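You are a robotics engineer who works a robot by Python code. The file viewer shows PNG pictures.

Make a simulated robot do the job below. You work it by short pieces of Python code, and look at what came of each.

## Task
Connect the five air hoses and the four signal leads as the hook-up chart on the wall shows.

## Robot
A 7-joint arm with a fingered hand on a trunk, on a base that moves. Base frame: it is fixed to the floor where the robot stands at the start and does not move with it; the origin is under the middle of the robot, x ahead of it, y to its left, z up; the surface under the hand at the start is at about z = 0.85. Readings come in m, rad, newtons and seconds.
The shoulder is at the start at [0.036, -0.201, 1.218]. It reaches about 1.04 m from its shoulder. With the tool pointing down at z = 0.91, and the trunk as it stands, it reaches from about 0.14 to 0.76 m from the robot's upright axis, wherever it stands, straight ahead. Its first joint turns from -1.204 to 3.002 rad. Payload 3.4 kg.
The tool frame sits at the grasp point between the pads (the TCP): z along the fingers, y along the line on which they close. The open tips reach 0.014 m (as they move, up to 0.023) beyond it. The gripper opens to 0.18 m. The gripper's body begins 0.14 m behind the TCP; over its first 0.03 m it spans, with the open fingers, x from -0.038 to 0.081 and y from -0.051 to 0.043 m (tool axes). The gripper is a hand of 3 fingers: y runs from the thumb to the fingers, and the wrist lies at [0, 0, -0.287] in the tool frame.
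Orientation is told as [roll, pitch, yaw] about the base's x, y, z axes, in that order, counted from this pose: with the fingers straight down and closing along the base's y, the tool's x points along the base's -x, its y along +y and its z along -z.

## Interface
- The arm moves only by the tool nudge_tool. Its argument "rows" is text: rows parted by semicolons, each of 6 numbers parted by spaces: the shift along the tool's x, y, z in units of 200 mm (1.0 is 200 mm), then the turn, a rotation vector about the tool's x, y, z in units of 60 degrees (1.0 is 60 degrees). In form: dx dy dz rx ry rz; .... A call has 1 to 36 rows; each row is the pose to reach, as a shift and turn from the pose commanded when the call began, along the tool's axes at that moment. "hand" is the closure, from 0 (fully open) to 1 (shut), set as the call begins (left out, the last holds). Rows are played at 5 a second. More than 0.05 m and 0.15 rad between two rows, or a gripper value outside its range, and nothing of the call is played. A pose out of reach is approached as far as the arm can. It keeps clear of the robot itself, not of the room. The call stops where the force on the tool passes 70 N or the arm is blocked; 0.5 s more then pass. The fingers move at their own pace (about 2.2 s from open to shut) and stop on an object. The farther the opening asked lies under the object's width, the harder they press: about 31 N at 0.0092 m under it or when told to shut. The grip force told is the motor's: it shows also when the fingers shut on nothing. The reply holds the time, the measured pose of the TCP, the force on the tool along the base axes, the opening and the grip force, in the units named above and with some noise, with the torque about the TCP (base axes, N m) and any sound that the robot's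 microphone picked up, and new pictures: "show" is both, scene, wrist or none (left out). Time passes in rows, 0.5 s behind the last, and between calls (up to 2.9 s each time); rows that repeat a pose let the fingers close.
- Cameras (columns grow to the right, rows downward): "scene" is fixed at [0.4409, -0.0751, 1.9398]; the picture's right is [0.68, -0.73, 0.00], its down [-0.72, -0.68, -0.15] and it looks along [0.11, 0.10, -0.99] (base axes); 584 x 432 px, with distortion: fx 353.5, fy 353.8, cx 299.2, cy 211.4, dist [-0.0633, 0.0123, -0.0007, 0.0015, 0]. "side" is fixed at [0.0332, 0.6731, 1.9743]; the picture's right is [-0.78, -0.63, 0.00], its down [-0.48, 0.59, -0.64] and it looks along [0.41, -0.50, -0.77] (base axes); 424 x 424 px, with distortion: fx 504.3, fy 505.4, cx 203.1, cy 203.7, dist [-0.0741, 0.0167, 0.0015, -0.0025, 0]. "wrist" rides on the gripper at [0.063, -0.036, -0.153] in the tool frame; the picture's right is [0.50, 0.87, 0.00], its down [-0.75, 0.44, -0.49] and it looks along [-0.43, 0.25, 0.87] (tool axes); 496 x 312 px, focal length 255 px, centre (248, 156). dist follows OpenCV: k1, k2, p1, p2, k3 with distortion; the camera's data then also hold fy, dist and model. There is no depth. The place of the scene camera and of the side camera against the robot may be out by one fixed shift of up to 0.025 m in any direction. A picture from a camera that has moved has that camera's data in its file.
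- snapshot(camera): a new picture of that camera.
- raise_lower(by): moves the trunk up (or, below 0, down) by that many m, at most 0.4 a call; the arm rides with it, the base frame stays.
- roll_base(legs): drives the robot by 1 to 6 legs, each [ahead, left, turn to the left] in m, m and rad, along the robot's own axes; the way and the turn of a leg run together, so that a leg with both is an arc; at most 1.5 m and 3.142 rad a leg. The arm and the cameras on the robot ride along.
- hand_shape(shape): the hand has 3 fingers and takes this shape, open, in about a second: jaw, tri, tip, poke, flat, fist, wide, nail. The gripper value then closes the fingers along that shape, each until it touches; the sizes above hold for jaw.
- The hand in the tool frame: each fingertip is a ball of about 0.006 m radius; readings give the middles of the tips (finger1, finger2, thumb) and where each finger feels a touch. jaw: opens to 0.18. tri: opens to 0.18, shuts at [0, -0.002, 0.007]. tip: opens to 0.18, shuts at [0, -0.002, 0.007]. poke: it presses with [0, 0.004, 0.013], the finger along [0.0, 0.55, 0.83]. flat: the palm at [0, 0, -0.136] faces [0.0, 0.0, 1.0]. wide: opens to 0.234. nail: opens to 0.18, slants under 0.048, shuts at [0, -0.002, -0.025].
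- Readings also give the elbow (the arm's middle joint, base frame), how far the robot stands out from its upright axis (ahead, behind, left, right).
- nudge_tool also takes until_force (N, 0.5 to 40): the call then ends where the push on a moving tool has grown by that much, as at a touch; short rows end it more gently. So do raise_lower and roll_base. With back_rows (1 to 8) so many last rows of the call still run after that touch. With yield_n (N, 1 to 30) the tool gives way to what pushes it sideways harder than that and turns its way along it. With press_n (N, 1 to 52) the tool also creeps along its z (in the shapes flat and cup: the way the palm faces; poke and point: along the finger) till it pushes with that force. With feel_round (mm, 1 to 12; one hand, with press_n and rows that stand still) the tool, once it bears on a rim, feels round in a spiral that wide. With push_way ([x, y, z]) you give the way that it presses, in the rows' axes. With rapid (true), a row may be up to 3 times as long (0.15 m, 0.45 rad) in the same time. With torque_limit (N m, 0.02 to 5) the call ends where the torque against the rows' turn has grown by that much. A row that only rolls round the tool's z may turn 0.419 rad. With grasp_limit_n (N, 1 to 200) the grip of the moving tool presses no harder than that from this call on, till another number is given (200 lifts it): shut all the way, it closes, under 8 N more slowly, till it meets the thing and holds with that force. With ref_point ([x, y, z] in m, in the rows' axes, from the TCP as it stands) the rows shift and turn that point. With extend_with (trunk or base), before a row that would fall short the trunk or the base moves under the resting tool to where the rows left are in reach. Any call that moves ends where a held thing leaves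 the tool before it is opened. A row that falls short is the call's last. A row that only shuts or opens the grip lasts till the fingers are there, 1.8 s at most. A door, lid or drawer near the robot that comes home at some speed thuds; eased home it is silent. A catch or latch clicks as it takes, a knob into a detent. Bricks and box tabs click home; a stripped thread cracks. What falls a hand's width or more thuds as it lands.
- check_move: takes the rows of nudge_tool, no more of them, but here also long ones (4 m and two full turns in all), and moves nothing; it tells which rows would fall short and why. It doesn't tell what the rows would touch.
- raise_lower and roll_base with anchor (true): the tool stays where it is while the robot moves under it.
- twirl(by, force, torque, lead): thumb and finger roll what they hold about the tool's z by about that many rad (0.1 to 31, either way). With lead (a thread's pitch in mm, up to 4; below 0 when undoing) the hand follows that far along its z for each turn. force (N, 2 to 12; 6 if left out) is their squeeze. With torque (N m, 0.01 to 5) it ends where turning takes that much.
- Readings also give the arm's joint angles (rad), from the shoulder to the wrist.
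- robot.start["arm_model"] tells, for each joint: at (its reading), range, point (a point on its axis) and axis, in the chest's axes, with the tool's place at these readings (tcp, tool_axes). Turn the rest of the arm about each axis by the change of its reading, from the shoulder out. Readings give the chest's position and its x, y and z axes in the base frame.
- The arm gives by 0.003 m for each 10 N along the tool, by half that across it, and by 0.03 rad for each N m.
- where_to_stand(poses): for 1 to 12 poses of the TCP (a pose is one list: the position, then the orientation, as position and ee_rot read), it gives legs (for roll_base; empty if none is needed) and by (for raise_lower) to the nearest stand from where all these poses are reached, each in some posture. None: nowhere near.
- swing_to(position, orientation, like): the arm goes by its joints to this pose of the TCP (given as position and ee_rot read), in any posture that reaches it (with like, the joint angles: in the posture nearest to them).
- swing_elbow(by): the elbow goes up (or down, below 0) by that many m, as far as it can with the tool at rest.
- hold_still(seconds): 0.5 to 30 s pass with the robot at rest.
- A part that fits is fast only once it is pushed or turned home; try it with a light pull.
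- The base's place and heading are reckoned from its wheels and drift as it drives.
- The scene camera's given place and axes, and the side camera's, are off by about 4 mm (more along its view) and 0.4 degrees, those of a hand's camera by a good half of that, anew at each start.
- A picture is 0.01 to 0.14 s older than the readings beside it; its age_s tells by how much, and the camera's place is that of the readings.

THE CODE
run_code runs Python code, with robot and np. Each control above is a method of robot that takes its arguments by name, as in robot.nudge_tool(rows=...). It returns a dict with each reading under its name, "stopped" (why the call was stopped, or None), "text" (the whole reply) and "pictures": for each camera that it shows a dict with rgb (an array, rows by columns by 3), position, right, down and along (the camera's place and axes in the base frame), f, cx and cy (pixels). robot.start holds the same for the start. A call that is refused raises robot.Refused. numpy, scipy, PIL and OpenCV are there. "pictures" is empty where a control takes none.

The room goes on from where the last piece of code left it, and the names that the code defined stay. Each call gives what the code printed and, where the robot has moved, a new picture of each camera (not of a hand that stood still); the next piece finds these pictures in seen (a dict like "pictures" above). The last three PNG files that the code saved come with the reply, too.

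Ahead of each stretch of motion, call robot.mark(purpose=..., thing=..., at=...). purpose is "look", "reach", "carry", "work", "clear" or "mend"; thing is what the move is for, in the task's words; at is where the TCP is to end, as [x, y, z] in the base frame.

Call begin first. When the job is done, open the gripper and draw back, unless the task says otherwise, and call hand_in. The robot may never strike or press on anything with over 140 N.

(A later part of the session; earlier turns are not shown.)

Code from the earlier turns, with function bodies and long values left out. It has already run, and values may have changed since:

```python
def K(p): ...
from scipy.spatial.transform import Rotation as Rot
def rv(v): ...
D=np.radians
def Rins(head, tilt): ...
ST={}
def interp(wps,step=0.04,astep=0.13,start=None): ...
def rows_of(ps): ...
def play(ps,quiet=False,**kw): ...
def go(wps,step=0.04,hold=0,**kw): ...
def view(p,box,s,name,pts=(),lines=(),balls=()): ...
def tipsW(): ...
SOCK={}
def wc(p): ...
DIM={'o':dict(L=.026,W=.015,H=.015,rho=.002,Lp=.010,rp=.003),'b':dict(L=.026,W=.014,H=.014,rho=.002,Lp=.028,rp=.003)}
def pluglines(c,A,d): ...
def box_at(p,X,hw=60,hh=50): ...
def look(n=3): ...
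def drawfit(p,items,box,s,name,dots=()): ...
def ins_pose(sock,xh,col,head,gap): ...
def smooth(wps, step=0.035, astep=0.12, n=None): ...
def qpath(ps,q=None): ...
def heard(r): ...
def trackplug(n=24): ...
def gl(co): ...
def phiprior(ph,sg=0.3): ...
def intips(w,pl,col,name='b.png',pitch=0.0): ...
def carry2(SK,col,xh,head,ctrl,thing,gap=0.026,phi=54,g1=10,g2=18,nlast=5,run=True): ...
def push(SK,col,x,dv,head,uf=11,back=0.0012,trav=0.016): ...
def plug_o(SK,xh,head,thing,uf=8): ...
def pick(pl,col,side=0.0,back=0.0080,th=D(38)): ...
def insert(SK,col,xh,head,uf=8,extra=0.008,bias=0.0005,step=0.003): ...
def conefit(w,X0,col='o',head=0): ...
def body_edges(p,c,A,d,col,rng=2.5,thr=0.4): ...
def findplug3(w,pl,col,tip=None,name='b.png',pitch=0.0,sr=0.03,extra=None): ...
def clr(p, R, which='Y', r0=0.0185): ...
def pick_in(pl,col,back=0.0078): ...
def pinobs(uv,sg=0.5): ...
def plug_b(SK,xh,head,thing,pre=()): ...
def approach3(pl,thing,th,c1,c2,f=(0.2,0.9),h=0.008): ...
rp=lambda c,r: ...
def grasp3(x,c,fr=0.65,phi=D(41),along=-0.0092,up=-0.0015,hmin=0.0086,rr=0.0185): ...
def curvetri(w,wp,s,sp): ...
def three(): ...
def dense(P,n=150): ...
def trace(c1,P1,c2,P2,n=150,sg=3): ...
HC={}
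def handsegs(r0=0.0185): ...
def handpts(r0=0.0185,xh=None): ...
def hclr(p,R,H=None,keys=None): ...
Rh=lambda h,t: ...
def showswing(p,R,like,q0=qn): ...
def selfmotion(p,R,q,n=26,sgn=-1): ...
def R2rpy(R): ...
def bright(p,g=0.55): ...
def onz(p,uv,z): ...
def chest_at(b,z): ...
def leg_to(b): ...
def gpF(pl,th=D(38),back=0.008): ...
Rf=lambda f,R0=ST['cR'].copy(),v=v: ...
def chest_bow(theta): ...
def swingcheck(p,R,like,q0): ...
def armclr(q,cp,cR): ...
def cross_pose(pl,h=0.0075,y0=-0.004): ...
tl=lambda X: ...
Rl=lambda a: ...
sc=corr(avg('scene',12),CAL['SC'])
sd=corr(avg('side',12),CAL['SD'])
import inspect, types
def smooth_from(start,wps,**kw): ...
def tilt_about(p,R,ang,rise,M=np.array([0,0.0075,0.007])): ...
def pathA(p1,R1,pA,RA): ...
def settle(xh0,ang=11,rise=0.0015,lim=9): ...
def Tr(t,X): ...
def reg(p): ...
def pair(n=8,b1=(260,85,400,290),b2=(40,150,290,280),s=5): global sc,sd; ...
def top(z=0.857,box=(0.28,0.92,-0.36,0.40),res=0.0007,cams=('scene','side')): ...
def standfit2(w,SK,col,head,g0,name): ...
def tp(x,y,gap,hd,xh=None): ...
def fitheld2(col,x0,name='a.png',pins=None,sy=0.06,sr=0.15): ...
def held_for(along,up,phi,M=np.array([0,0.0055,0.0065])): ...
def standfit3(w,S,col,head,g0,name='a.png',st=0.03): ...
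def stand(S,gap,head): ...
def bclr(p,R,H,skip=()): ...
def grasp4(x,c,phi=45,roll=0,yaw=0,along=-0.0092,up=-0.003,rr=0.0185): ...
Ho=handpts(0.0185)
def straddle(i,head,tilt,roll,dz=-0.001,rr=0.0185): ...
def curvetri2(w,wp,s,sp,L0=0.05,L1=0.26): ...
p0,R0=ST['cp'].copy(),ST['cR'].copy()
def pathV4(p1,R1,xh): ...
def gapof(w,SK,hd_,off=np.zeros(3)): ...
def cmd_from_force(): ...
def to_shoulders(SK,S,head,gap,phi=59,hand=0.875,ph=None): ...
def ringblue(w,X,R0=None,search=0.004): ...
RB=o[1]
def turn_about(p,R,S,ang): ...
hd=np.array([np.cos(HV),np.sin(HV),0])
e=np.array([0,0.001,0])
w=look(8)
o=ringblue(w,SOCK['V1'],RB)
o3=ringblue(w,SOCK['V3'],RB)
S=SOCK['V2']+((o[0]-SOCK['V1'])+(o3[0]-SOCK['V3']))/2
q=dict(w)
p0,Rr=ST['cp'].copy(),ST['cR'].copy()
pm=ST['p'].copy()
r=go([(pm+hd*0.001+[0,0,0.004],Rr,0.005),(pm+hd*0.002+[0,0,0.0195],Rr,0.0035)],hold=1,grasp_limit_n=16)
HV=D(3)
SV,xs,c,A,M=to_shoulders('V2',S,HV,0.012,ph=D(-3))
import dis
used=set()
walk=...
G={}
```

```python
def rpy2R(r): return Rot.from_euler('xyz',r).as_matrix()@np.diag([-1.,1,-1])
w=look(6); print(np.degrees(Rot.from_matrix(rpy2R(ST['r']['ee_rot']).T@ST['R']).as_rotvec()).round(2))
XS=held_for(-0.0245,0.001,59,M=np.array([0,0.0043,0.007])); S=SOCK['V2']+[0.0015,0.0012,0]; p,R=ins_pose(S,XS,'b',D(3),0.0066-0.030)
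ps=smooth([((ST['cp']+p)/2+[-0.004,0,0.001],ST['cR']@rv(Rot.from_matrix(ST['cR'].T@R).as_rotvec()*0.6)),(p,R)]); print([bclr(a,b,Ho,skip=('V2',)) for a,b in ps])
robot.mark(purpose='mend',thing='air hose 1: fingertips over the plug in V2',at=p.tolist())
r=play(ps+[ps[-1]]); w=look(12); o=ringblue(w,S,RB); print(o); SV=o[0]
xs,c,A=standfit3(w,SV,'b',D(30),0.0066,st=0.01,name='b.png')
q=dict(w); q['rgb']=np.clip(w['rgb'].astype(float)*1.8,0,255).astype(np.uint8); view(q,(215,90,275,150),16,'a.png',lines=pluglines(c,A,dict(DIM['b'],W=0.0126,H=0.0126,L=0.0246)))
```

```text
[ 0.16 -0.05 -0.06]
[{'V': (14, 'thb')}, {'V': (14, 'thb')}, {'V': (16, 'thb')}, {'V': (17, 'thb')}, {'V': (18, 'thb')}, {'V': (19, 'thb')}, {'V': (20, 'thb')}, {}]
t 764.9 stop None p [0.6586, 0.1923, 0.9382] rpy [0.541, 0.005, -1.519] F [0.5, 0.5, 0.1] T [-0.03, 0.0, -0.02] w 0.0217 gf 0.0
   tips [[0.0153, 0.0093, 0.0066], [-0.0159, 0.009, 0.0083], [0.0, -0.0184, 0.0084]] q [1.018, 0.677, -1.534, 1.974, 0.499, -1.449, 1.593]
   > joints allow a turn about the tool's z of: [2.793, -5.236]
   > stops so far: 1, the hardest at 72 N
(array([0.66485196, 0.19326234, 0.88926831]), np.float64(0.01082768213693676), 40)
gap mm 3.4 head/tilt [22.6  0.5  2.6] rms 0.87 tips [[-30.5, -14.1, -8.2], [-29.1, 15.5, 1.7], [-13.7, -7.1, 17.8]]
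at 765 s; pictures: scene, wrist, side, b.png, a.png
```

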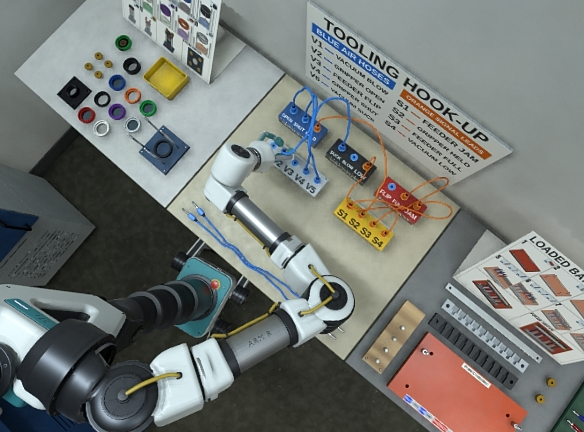

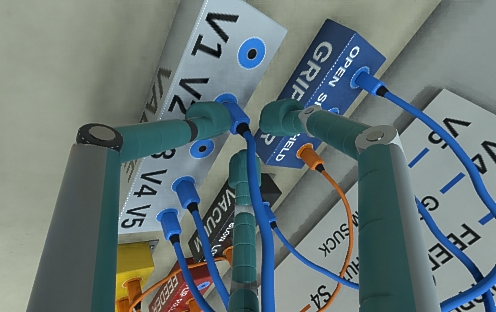

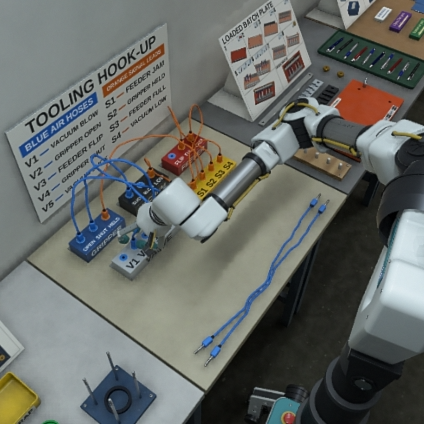

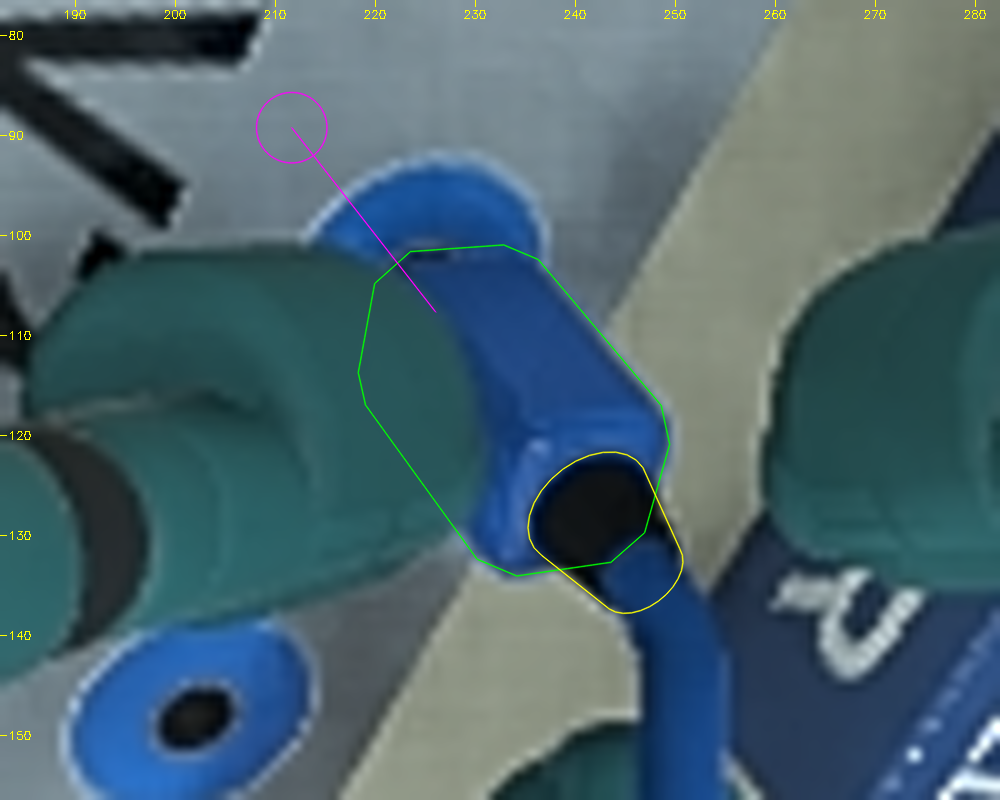

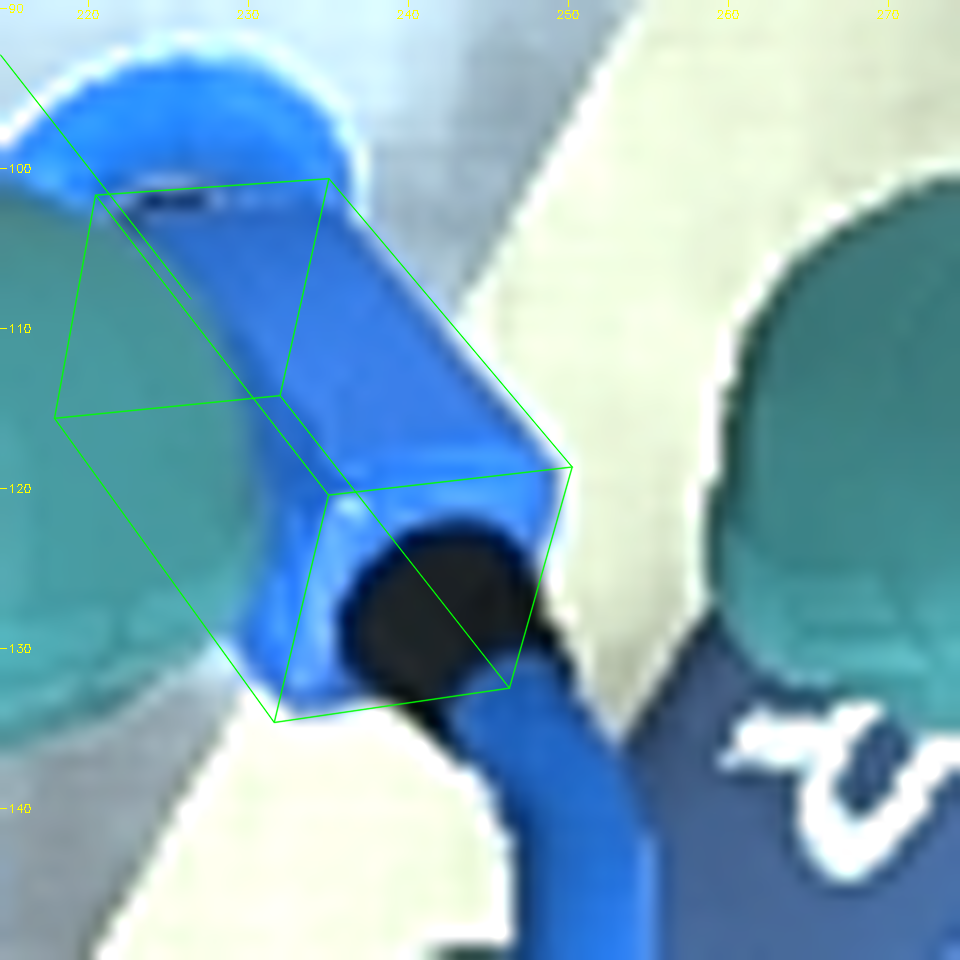

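```python
Sx=SV+[0.0007,0,0]; XS=held_for(-0.0235,0.0008,59,M=np.array([0,0.0043,0.007])); p,R=ins_pose(Sx,XS,'b',D(16),0.0055-0.030)
robot.mark(purpose='mend',thing='air hose 1: press plug home in V2',at=(p-[0,0,0.009]).tolist())
r=play(interp([(p,R)],astep=0.08)+[(p,R)],hand=0.968,grasp_limit_n=10)
def pr(ang,dn,back):
    pp,RR_=turn_about(p,R,Sx,D(ang)); h_=D(16+ang); return pp-[0,0,dn]-np.array([np.cos(h_),np.sin(h_),0])*back,RR_
r=play([pr(0,0.004,0),pr(-5,0.0075,0.0005),pr(-11,0.010,0.001),pr(-17,0.0125,0.0015)]); print(heard(r))
r=play([pr(-18,0.016,0.002),pr(-18,0.0195,0.003),pr(-18,0.023,0.004)],until_force=14); print(heard(r))
w=look(8); view(w,(200,80,300,180),9,'a.png')
```

```text
t 766.2 stop None p [0.6586, 0.1915, 0.9347] rpy [0.543, 0.002, -1.287] F [-0.6, -1.3, 2.4] T [-0.04, -0.02, -0.02] w 0.0076 gf 5.2
   tips [[0.0082, 0.0047, 0.0073], [-0.0066, 0.0038, 0.0063], [0.0003, -0.0072, 0.006]] q [1.025, 0.764, -1.552, 2.009, 0.513, -1.279, 1.377]
   > touch: [[0.0039, 0.0042, 0.009], [-0.0028, 0.0033, 0.0093], [0.0031, -0.007, 0.0127]]
   > joints allow a turn about the tool's z of: [2.967, -5.061]
   > stops so far: 1, the hardest at 72 N
t 767.6 stop None p [0.6552, 0.194, 0.9273] rpy [0.546, -0.001, -1.582] F [-1.9, -2.5, 11.1] T [-0.03, -0.05, 0.0] w 0.0076 gf 7.0
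   tips [[0.0078, 0.0067, 0.0073], [-0.0073, 0.0051, 0.0057], [-0.0002, -0.0041, 0.0052]] q [0.997, 0.642, -1.532, 1.943, 0.478, -1.489, 1.648]
   > touch: [[0.0044, 0.0065, 0.0084], [-0.0024, 0.0049, 0.0066], [0.0029, -0.0053, 0.0127]]
   > joints allow a turn about the tool's z of: [2.618, -5.236]
   > stops so far: 1, the hardest at 72 N
[]
t 768.6 stop None p [0.6543, 0.1944, 0.9242] rpy [0.558, 0.002, -1.598] F [-5.2, -3.2, 20.1] T [-0.03, -0.16, -0.03] w 0.0093 gf 5.0
   tips [[0.0077, 0.0059, 0.0064], [-0.0083, 0.0063, 0.0066], [-0.0005, -0.0006, 0.003]] q [0.981, 0.632, -1.536, 1.934, 0.45, -1.494, 1.672]
   > touch: [[0.0054, 0.0068, 0.0114], [-0.005, 0.0067, 0.0101], [0.0015, 0.0, 0.0088]]
   > joints allow a turn about the tool's z of: [2.618, -5.236]
   > stops so far: 1, the hardest at 72 N
[]
at 769 s; pictures: scene, wrist, side, a.png
```

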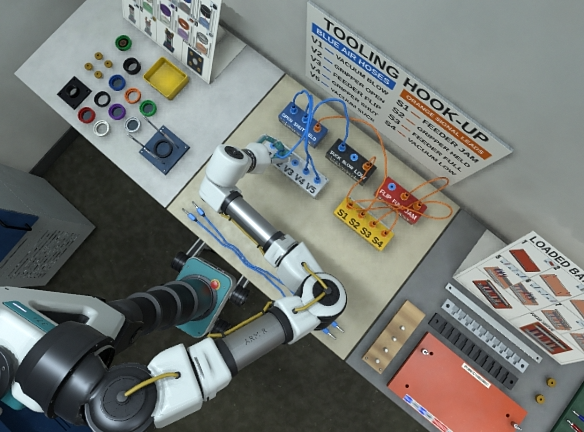

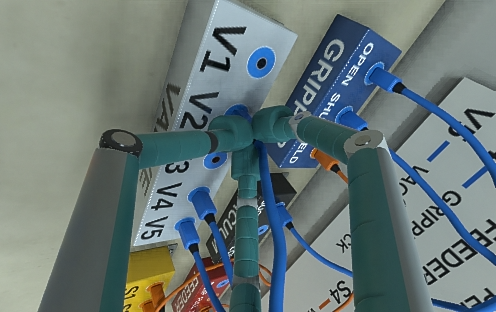

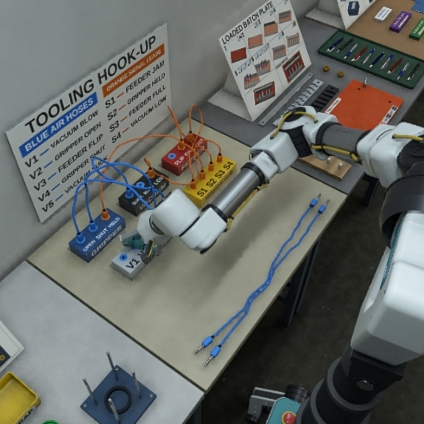

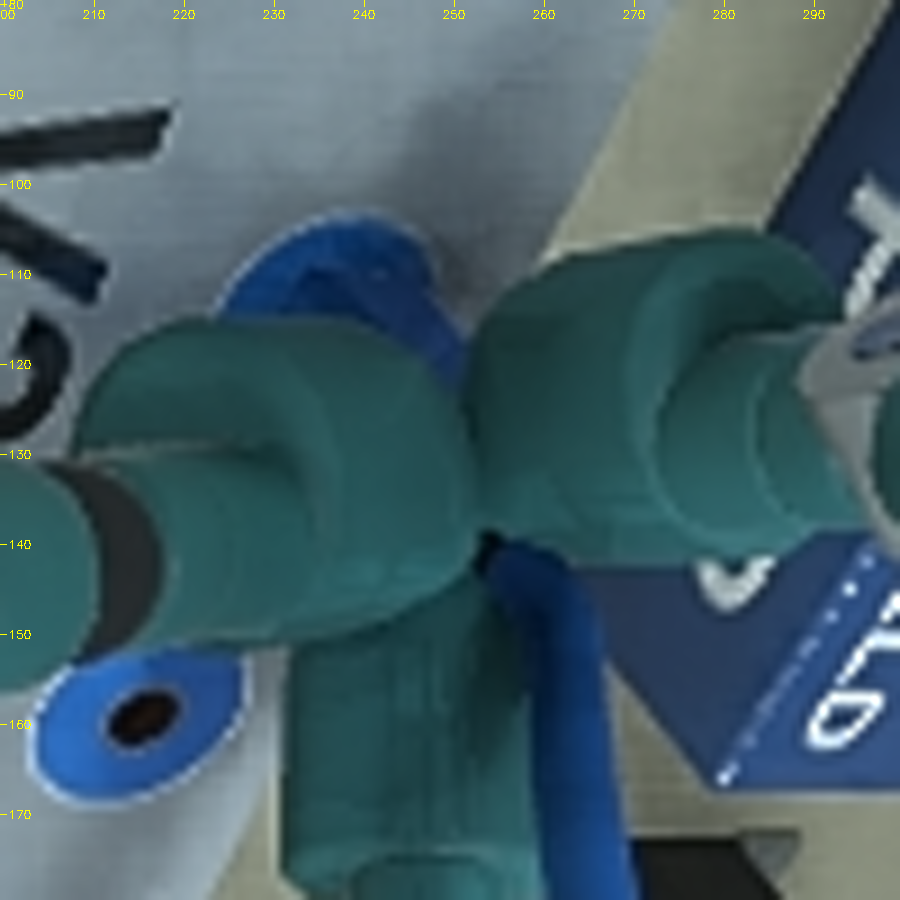

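```python
p0,Rr=ST['cp'].copy(),ST['cR'].copy(); F=np.array(r['force']); e=np.r_[F[:2],0]*0.0008
r=play([(p0+e*0.5,Rr),(p0+e,Rr),(p0+e,Rr),(p0+e,Rr)]); print(heard(r))
w=look(8); view(w,(200,80,300,180),9,'a.png')
```

```text
t 769.6 stop None p [0.6518, 0.1959, 0.9219] rpy [0.561, 0.003, -1.6] F [-0.6, 0.8, 19.5] T [0.0, -0.26, 0.0] w 0.0089 gf 5.0
   tips [[0.0078, 0.0062, 0.0051], [-0.0077, 0.008, 0.0056], [-0.0003, -0.0013, 0.0038]] q [0.977, 0.637, -1.536, 1.941, 0.443, -1.492, 1.676]
   > mean force: [-0.13, 0.34, 19.22]
   > touch: [[0.0055, 0.0085, 0.0121], [-0.0058, 0.0081, 0.0111], [-0.0007, 0.0013, 0.0091]]
   > joints allow a turn about the tool's z of: [2.618, -5.236]
   > stops so far: 1, the hardest at 72 N
[]
at 770 s; pictures: scene, wrist, side, a.png
```

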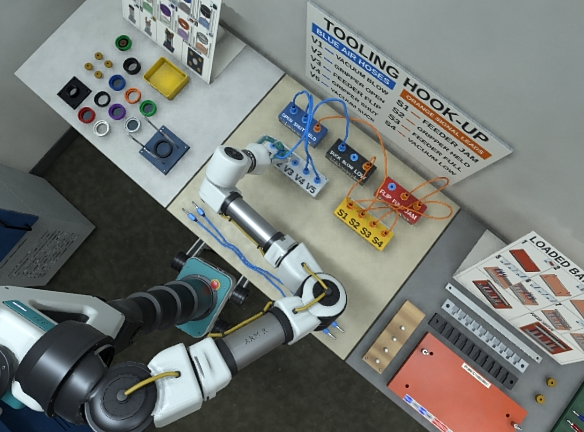

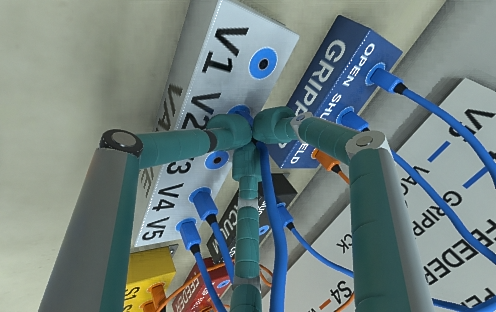

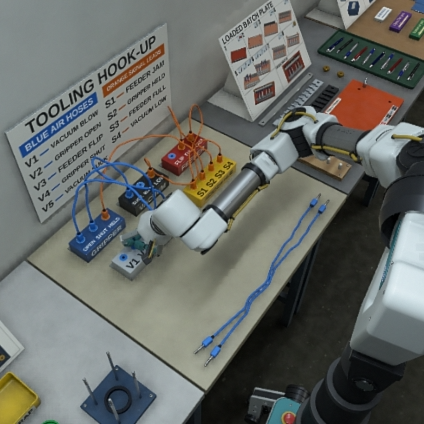

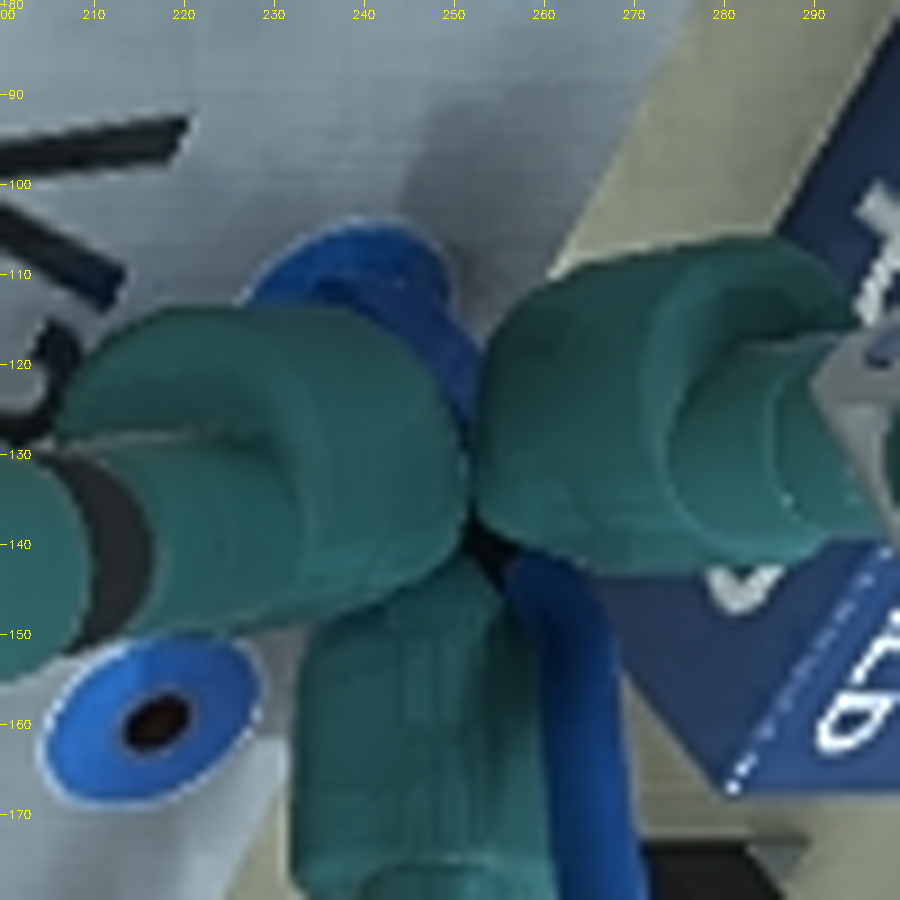

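```python
cmd_from_force(); pm,Rr=ST['p'].copy(),ST['cR'].copy(); hd=np.array([1.,0,0])
robot.mark(purpose='clear',thing='air hose 1 in V2',at=[0.575,0.225,0.945])
ps=[(pm-[0,0,0.004],Rr),(pm+[0,0,0.003],Rr),(pm+[-0.006,0,0.008],Rr)]
ps+=smooth_from(ps[-1],[(pm+[-0.07,0,0.012],Rr),(np.array([0.57,0.228,0.942]),Rins(D(-14),D(33)))],step=0.025)
r=play(ps,hand=0.87,grasp_limit_n=12); w=look(24); view(w,(0,0,496,312),3,'c.png'); pair(n=12,b1=(240,80,370,200),b2=(50,140,200,270),s=7)
o=ringblue(w,SOCK['V2'],RB); print(o)
if o: standfit3(w,o[0],'b',D(4),0.0,st=0.003,name=None)
```

```text
t 771.8 stop None p [0.5675, 0.2257, 0.9428] rpy [0.557, -0.009, -1.818] F [-0.7, 0.0, 0.2] T [0.0, -0.01, -0.01] w 0.0224 gf 0.1
   tips [[0.0157, 0.0086, 0.0069], [-0.0152, 0.0099, 0.0074], [0.0001, -0.0178, 0.0068]] q [0.932, 0.471, -1.531, 2.054, 0.443, -1.864, 1.976]
   > joints allow a turn about the tool's z of: [2.094, -5.585]
   > stops so far: 1, the hardest at 72 N
None
at 772 s; pictures: scene, wrist, side, c.png, a.png, b.png
```

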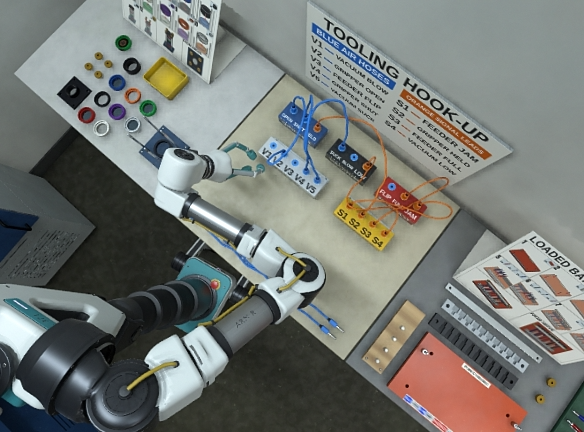

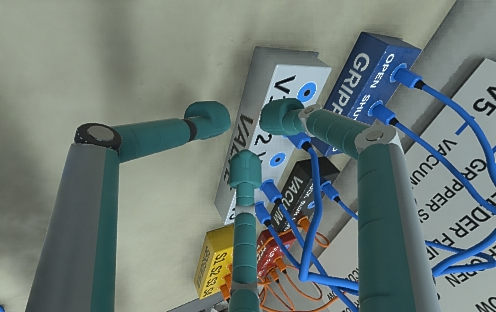

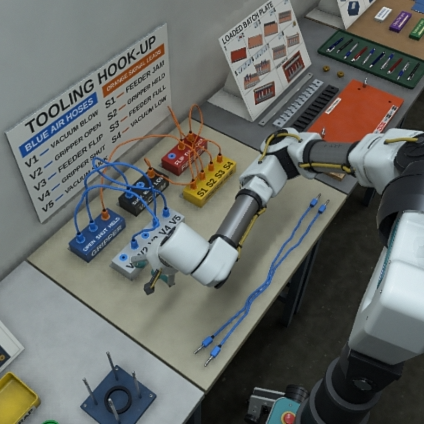

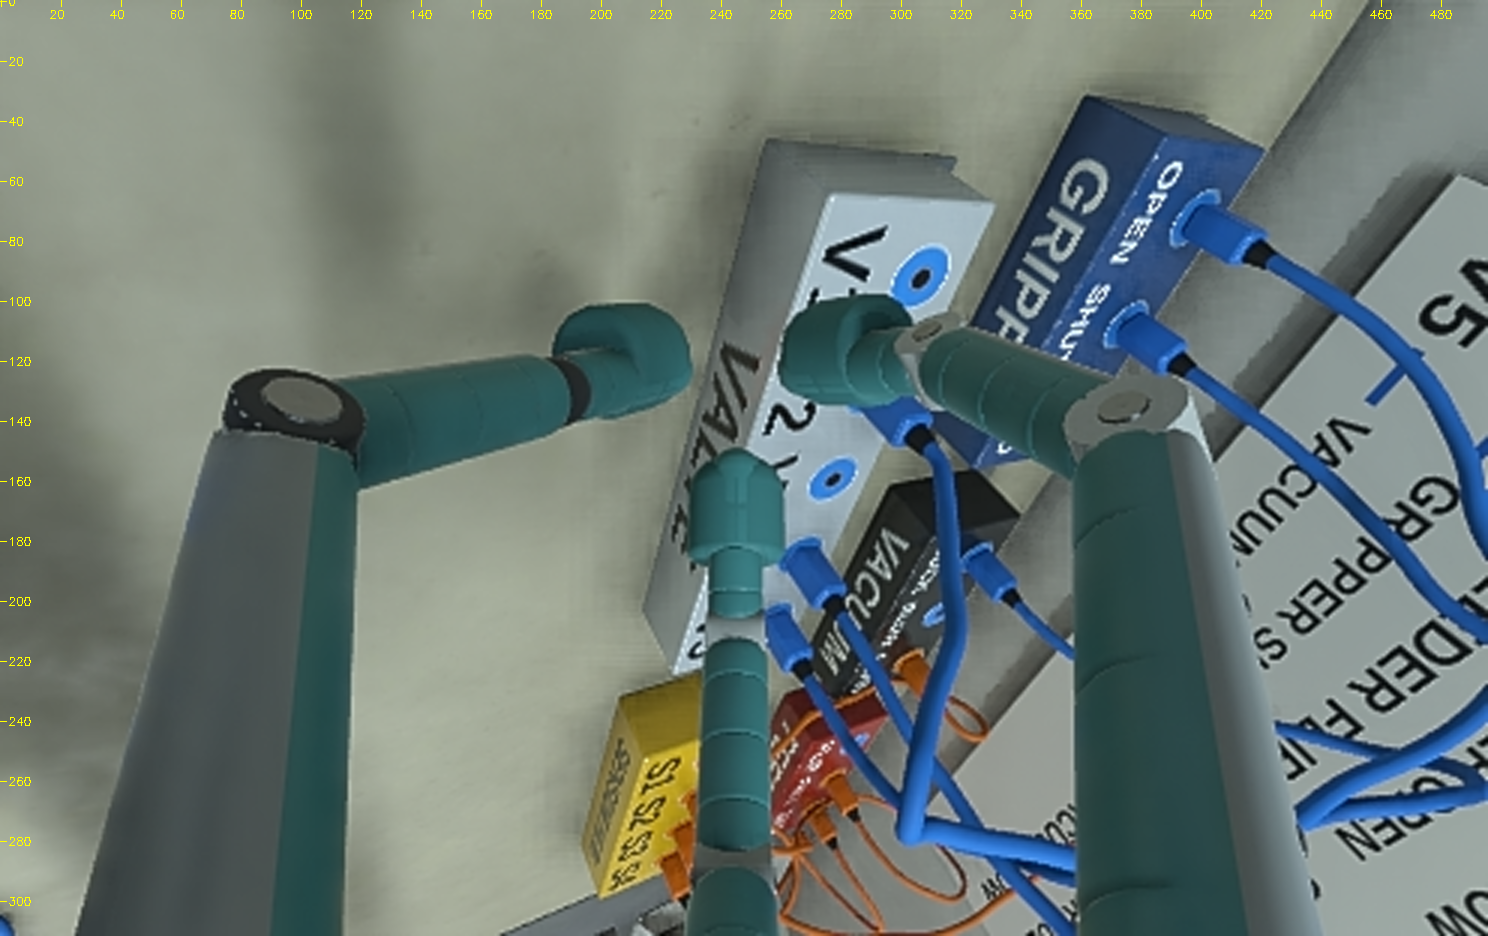

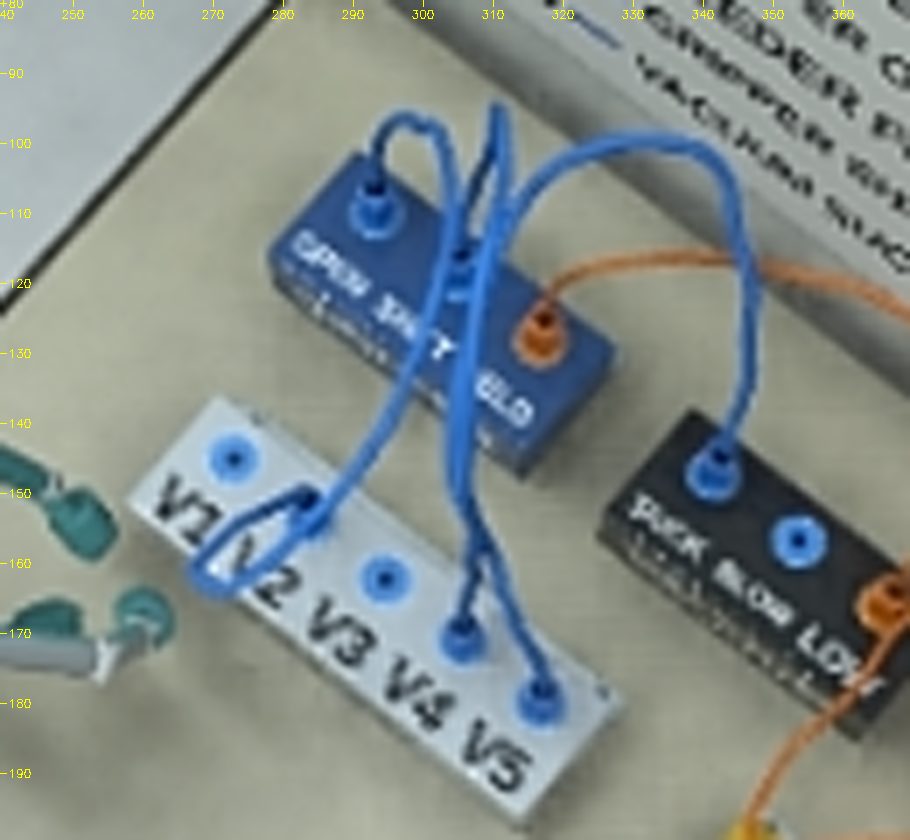

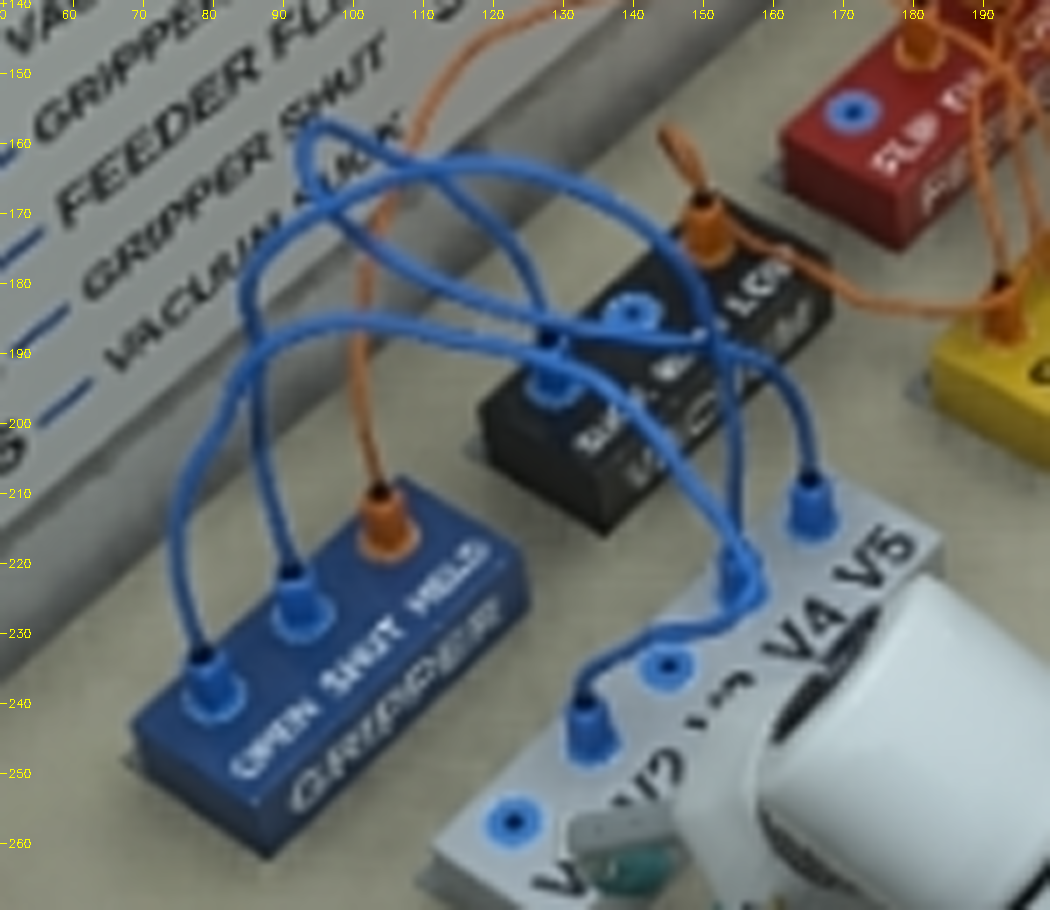

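```python
HC['h1']=trace(sc,[(293,104),(294,99),(297.5,96.5),(301.5,98.5),(304,106),(304,114),(301.5,125),(297,135),(290,147),(283,156),(276,161.5),(271,164),(268.5,161.5),(271,157.5),(276,153),(282.5,150)],sd,[(78,231),(75.5,220),(76,210),(81,199),(87,189),(97,185.5),(110,187),(126,190.5),(137,196),(146,206),(153,215),(158,223),(156,227),(150,229),(142,231),(133.5,237)])
HC['h3']=trace(sc,[(305.5,114),(307.5,105),(309.5,98),(310.7,94.5),(311.7,99),(311.5,107),(309,118),(306.5,133),(305,145),(306,153),(307.7,158),(306.5,167)],sd,[(91,219),(87.5,207),(86,192),(85.5,180),(92,171.5),(105,165),(120,163),(134,167),(145,175),(151,186),(154.3,199),(154.7,217)])
HC['h2']=trace(sc,[(343,143),(346.5,133),(346.5,120),(344,107),(339,101),(330,99.5),(320,103),(312,111),(307.5,122),(304.5,138),(305,150),(310,161),(316.5,175)],sd,[(127.5,186),(123,176),(114,166.5),(104,160.5),(95,157.3),(93,162),(96,169),(105,177),(118,183.5),(135,187),(152,188.5),(162,194),(165.3,206)])
view(w,(0,0,496,312),3,'c.png',pts=np.vstack([HC[k][::2] for k in ('h1','h2','h3')]))
XS=held_for(-0.0235,0.001,57,M=np.array([0,0.0043,0.007])); Hs=handpts(0.009); Ho=handpts(0.0175)
for hd_ in range(-75,-14,10):
    p,R=ins_pose(SOCK['SHUT'],XS,'b',D(hd_),-0.029); o=[{k:v for k,v in hclr(p,R,H=h_).items() if v[0]<15} for h_ in (Hs,Ho)]
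    ps=interp([(p,R)],0.03); q,e,m,el=qpath(ps)[-1]; print(hd_,o,bclr(p,R,Ho,skip=('SHUT',)),round(e,3),q.round(2))
```

```text
len 0.455  ray miss mean 0.5 max 3.7 mm
len 0.472  ray miss mean 0.5 max 4.6 mm
len 0.461  ray miss mean 0.6 max 6.6 mm
-75 [{'h1': (1, 'thm'), 'h3': (0, 'f1d')}, {'h1': (7, 'thm'), 'h3': (6, 'f1d')}] {'G': (13, 'thb'), 'OPEN': (-5, 'thb')} 0.035 [ 1.37 -0.17 -2.06  0.47  1.43 -1.53  2.29]
-65 [{'h1': (9, 'thm'), 'h3': (0, 'f1d')}, {'h1': (13, 'thm'), 'h3': (6, 'f1d')}] {'G': (13, 'thb'), 'OPEN': (0, 'thb')} 0.012 [ 1.27 -0.33 -2.19  0.11  1.5  -1.41  1.98]
-55 [{'h3': (0, 'f1d')}, {'h3': (6, 'f1d')}] {'G': (13, 'thb'), 'OPEN': (6, 'thb')} 0.0 [ 1.31  0.01 -1.81  0.79  1.03 -1.51  2.15]
-45 [{'h1': (11, 'f1m'), 'h3': (1, 'f1d')}, {'h3': (6, 'f1d')}] {'G': (13, 'thb'), 'OPEN': (13, 'thb')} 0.0 [ 1.31  0.13 -1.79  1.03  0.94 -1.49  2.11]
-35 [{'h1': (5, 'f1m'), 'h3': (1, 'f2d')}, {'h1': (11, 'f1m'), 'h3': (6, 'f2d')}] {'G': (13, 'thb'), 'HELD': (14, 'f2b')} 0.0 [ 1.29  0.23 -1.77  1.2   0.85 -1.45  2.02]
-25 [{'h1': (-2, 'f1m'), 'h3': (0, 'f2d')}, {'h1': (4, 'f1m'), 'h3': (6, 'f2d')}] {'G': (13, 'thb'), 'HELD': (12, 'f2b')} 0.0 [ 1.27  0.32 -1.74  1.32  0.77 -1.4   1.9 ]
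-15 [{'h1': (-8, 'f1m'), 'h3': (0, 'f2d')}, {'h1': (-3, 'f1m'), 'o4': (13, 'f2b'), 'h3': (6, 'f2d')}] {'G': (13, 'thb'), 'HELD': (11, 'f2b')} 0.0 [ 1.24  0.4  -1.71  1.42  0.7  -1.33  1.77]
at 772 s; pictures: c.png
```

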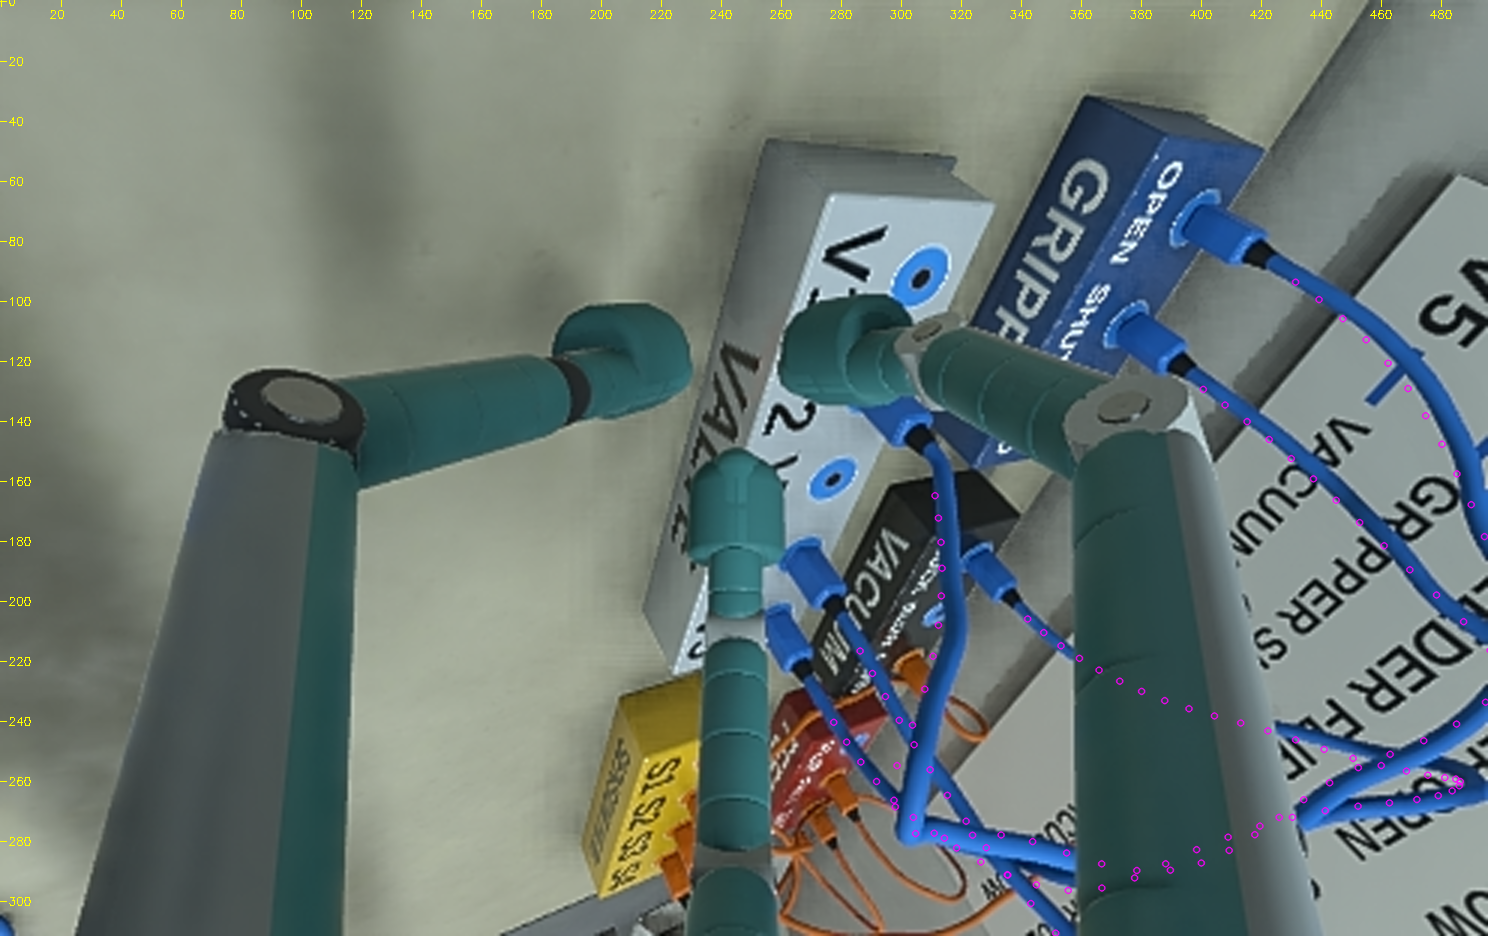

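```python
for hd_ in range(-20,21,5):
    p,R=ins_pose(SOCK['SHUT'],XS,'b',D(hd_),-0.029); o=[{k:v for k,v in hclr(p,R,H=h_).items() if v[0]<15 and k!='h3'} for h_ in (Hs,Ho)]; print(hd_,o,bclr(p,R,Ho,skip=('SHUT',)))
pF,RF=ins_pose(SOCK['SHUT']+[0.002,0.0015,0],XS,'b',D(-4),-0.029)
way=[(np.array([0.60,0.29,0.945]),Rins(D(-14),D(33))),(np.array([0.72,0.29,0.94]),Rins(D(-14),D(33))),(np.array([0.735,0.225,0.934]),Rins(D(-6),D(33))),(pF,RF)]
ps=smooth(way,step=0.025)
for (p,R),(q,e,m,el) in zip(ps,qpath(ps)):
    cl=hclr(p,R,H=Ho); print(p.round(3),{k:v_ for k,v_ in cl.items() if v_[0]<20},bclr(p,R,Ho,skip=('SHUT',)),q.round(2),round(e,4))
```

```text
-20 [{'h1': (-5, 'f1m')}, {'h1': (0, 'f1m'), 'o4': (14, 'f2b')}] {'G': (13, 'thb'), 'HELD': (12, 'f2b')}
-15 [{'h1': (-8, 'f1m')}, {'h1': (-3, 'f1m'), 'o4': (13, 'f2b')}] {'G': (13, 'thb'), 'HELD': (11, 'f2b')}
-10 [{'h1': (-7, 'f1m')}, {'h1': (-6, 'f1m'), 'o4': (12, 'f2b')}] {'G': (13, 'thb'), 'OPEN': (14, 'f1b'), 'HELD': (11, 'f2b')}
-5 [{'h1': (-4, 'f1m')}, {'h1': (-9, 'f1m'), 'o4': (11, 'f2b')}] {'G': (13, 'thb'), 'OPEN': (13, 'f1b'), 'HELD': (11, 'f2b')}
0 [{'h1': (-1, 'f1m')}, {'h1': (-6, 'f1m'), 'o4': (11, 'f2b')}] {'G': (13, 'thb'), 'OPEN': (12, 'f1b'), 'HELD': (11, 'f2b')}
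5 [{'h1': (-1, 'f2p'), 'h2': (14, 'f2p')}, {'h1': (-3, 'f1m'), 'h2': (13, 'f2p'), 'o4': (12, 'f2b')}] {'G': (13, 'thb'), 'OPEN': (11, 'f1b'), 'HELD': (11, 'f2b')}
10 [{'h1': (-7, 'f2p'), 'h2': (8, 'f2p')}, {'h1': (-7, 'f2p'), 'h2': (8, 'f2p'), 'o4': (11, 'f2m')}] {'G': (13, 'thb'), 'OPEN': (11, 'f1b'), 'HELD': (12, 'f2b')}
15 [{'h1': (-9, 'f2p'), 'h2': (2, 'f2p')}, {'h1': (-9, 'f2p'), 'h2': (2, 'f2p'), 'o4': (12, 'f2m')}] {'G': (13, 'thb'), 'OPEN': (11, 'f1b'), 'HELD': (13, 'f2b')}
20 [{'h1': (-14, 'palm'), 'h2': (-3, 'f2p')}, {'h1': (-14, 'palm'), 'h2': (-3, 'f2p'), 'o4': (12, 'f2m')}] {'G': (13, 'thb'), 'OPEN': (11, 'f1b'), 'HELD': (14, 'f2b')}
[0.574 0.237 0.944] {} {} [ 1.19  0.48 -1.79  2.05  0.62 -1.72  2.16] 0.0
[0.592 0.254 0.944] {} {} [ 1.29  0.43 -1.88  1.98  0.69 -1.63  2.2 ] 0.0
[0.614 0.264 0.943] {} {} [ 1.32  0.4  -1.89  1.91  0.71 -1.58  2.17] 0.0
[0.638 0.27  0.942] {} {} [ 1.32  0.39 -1.88  1.84  0.72 -1.54  2.12] 0.0
[0.662 0.27  0.941] {} {} [ 1.31  0.39 -1.85  1.78  0.71 -1.5   2.05] 0.0
[0.686 0.266 0.94 ] {} {} [ 1.29  0.4  -1.83  1.72  0.7  -1.46  1.98] 0.0
[0.709 0.258 0.938] {} {} [ 1.28  0.42 -1.8   1.67  0.68 -1.41  1.9 ] 0.0
[0.731 0.248 0.936] {} {} [ 1.26  0.45 -1.77  1.63  0.67 -1.36  1.82] 0.0
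[0.752 0.235 0.934] {'h1': (10, 'f1b')} {'G': (18, 'thb'), 'OPEN': (13, 'f1b')} [ 1.24  0.47 -1.74  1.59  0.66 -1.31  1.73] 0.0
[0.774 0.226 0.931] {'h1': (-3, 'f1m'), 'o4': (18, 'f2b'), 'h3': (6, 'f2d')} {'G': (14, 'thb'), 'OPEN': (10, 'f1b')} [ 1.23  0.48 -1.71  1.53  0.66 -1.26  1.64] 0.0
[0.786 0.225 0.931] {'h1': (-8, 'f1m'), 'o4': (13, 'f2b'), 'h3': (5, 'f2d')} {'G': (13, 'thb'), 'OPEN': (12, 'f1b'), 'HELD': (12, 'f2b')} [ 1.22  0.48 -1.68  1.49  0.66 -1.24  1.6 ] 0.0
at 772 s; pictures: none, as the robot has not moved
```

```python
HS=D(2); pF,RF=ins_pose(SOCK['SHUT']+[0.002,0.0015,0],XS,'b',HS,-0.028)
way=[(np.array([0.61,0.28,0.945]),Rins(D(-12),D(33))),(np.array([0.72,0.28,0.94]),Rins(D(-10),D(33))),(np.array([0.73,0.22,0.934]),Rins(D(0),D(33))),(pF,RF)]
ps=smooth(way,step=0.025); print([min((v[0],k) for k,v in hclr(p,R,H=Ho).items()) for p,R in ps])
t=robot.check_move(rows=rows_of(ps))['text']; print(t[:30])
robot.mark(purpose='reach',thing='air hose 3: plug in GRIPPER SHUT, to press it the last millimetre',at=pF.tolist())
if t.startswith('every row'):
    r=play(ps+[ps[-1]],hand=0.875); w=look(16); xs,c,A=gapof(w,'SHUT',46,np.array([0.002,0.0015,0])); gapof(w,'OPEN',4,np.array([0.002,0.0015,0]))
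    drawfit(w,[(c,A,DIM['b'])],box_at(w,c,50,40),10,'a.png')
    M=np.mean(tipsW()[:2],0)-c; hd=np.array([np.cos(HS),np.sin(HS),0]); print('tips mid: above rear %.1f  ahead %.1f  left %.1f'%((M[2]-0.013)*1e3,M@hd*1e3,M@ST['R'][:,0]*1e3))
```

```text
[(30, 'h1'), (23, 'h1'), (21, 'h1'), (25, 'h1'), (32, 'h1'), (43, 'h1'), (48, 'h1'), (31, 'h1'), (14, 'h1'), (1, 'h1'), (-7, 'h1')]
every row is in reach
fingerti
t 774.5 stop None p [0.7857, 0.2209, 0.929] rpy [0.572, -0.002, -1.542] F [0.4, 0.2, 0.2] T [-0.04, -0.02, 0.01] w 0.0224 gf 0.1
   tips [[0.0157, 0.0086, 0.0069], [-0.0152, 0.0099, 0.0074], [0.0001, -0.0178, 0.0068]] q [1.103, 0.501, -1.518, 1.524, 0.583, -1.255, 1.428]
   > joints allow a turn about the tool's z of: [2.618, -4.887]
   > stops so far: 1, the hardest at 72 N
SHUT [-0.06  0.51  0.  ] 51  gap mm 1.0 head/tilt [47.8  0.   0. ] rms 0.69 tips [[-25.8, -8.1, -11.9], [-26.1, 14.3, 9.4], [-11.6, -13.3, 14.7]]
OPEN [0.01 0.67 0.  ] 92  gap mm 0.0 head/tilt [ 6.6 -0.   0. ] rms 0.89 tips [[-26.8, 34.0, -1.4], [-27.0, 64.9, -0.1], [-12.6, 47.7, 22.1]]
tips mid: above rear 13.0  ahead 3.1  left -1.2
at 774 s; pictures: scene, wrist, side, a.png
```

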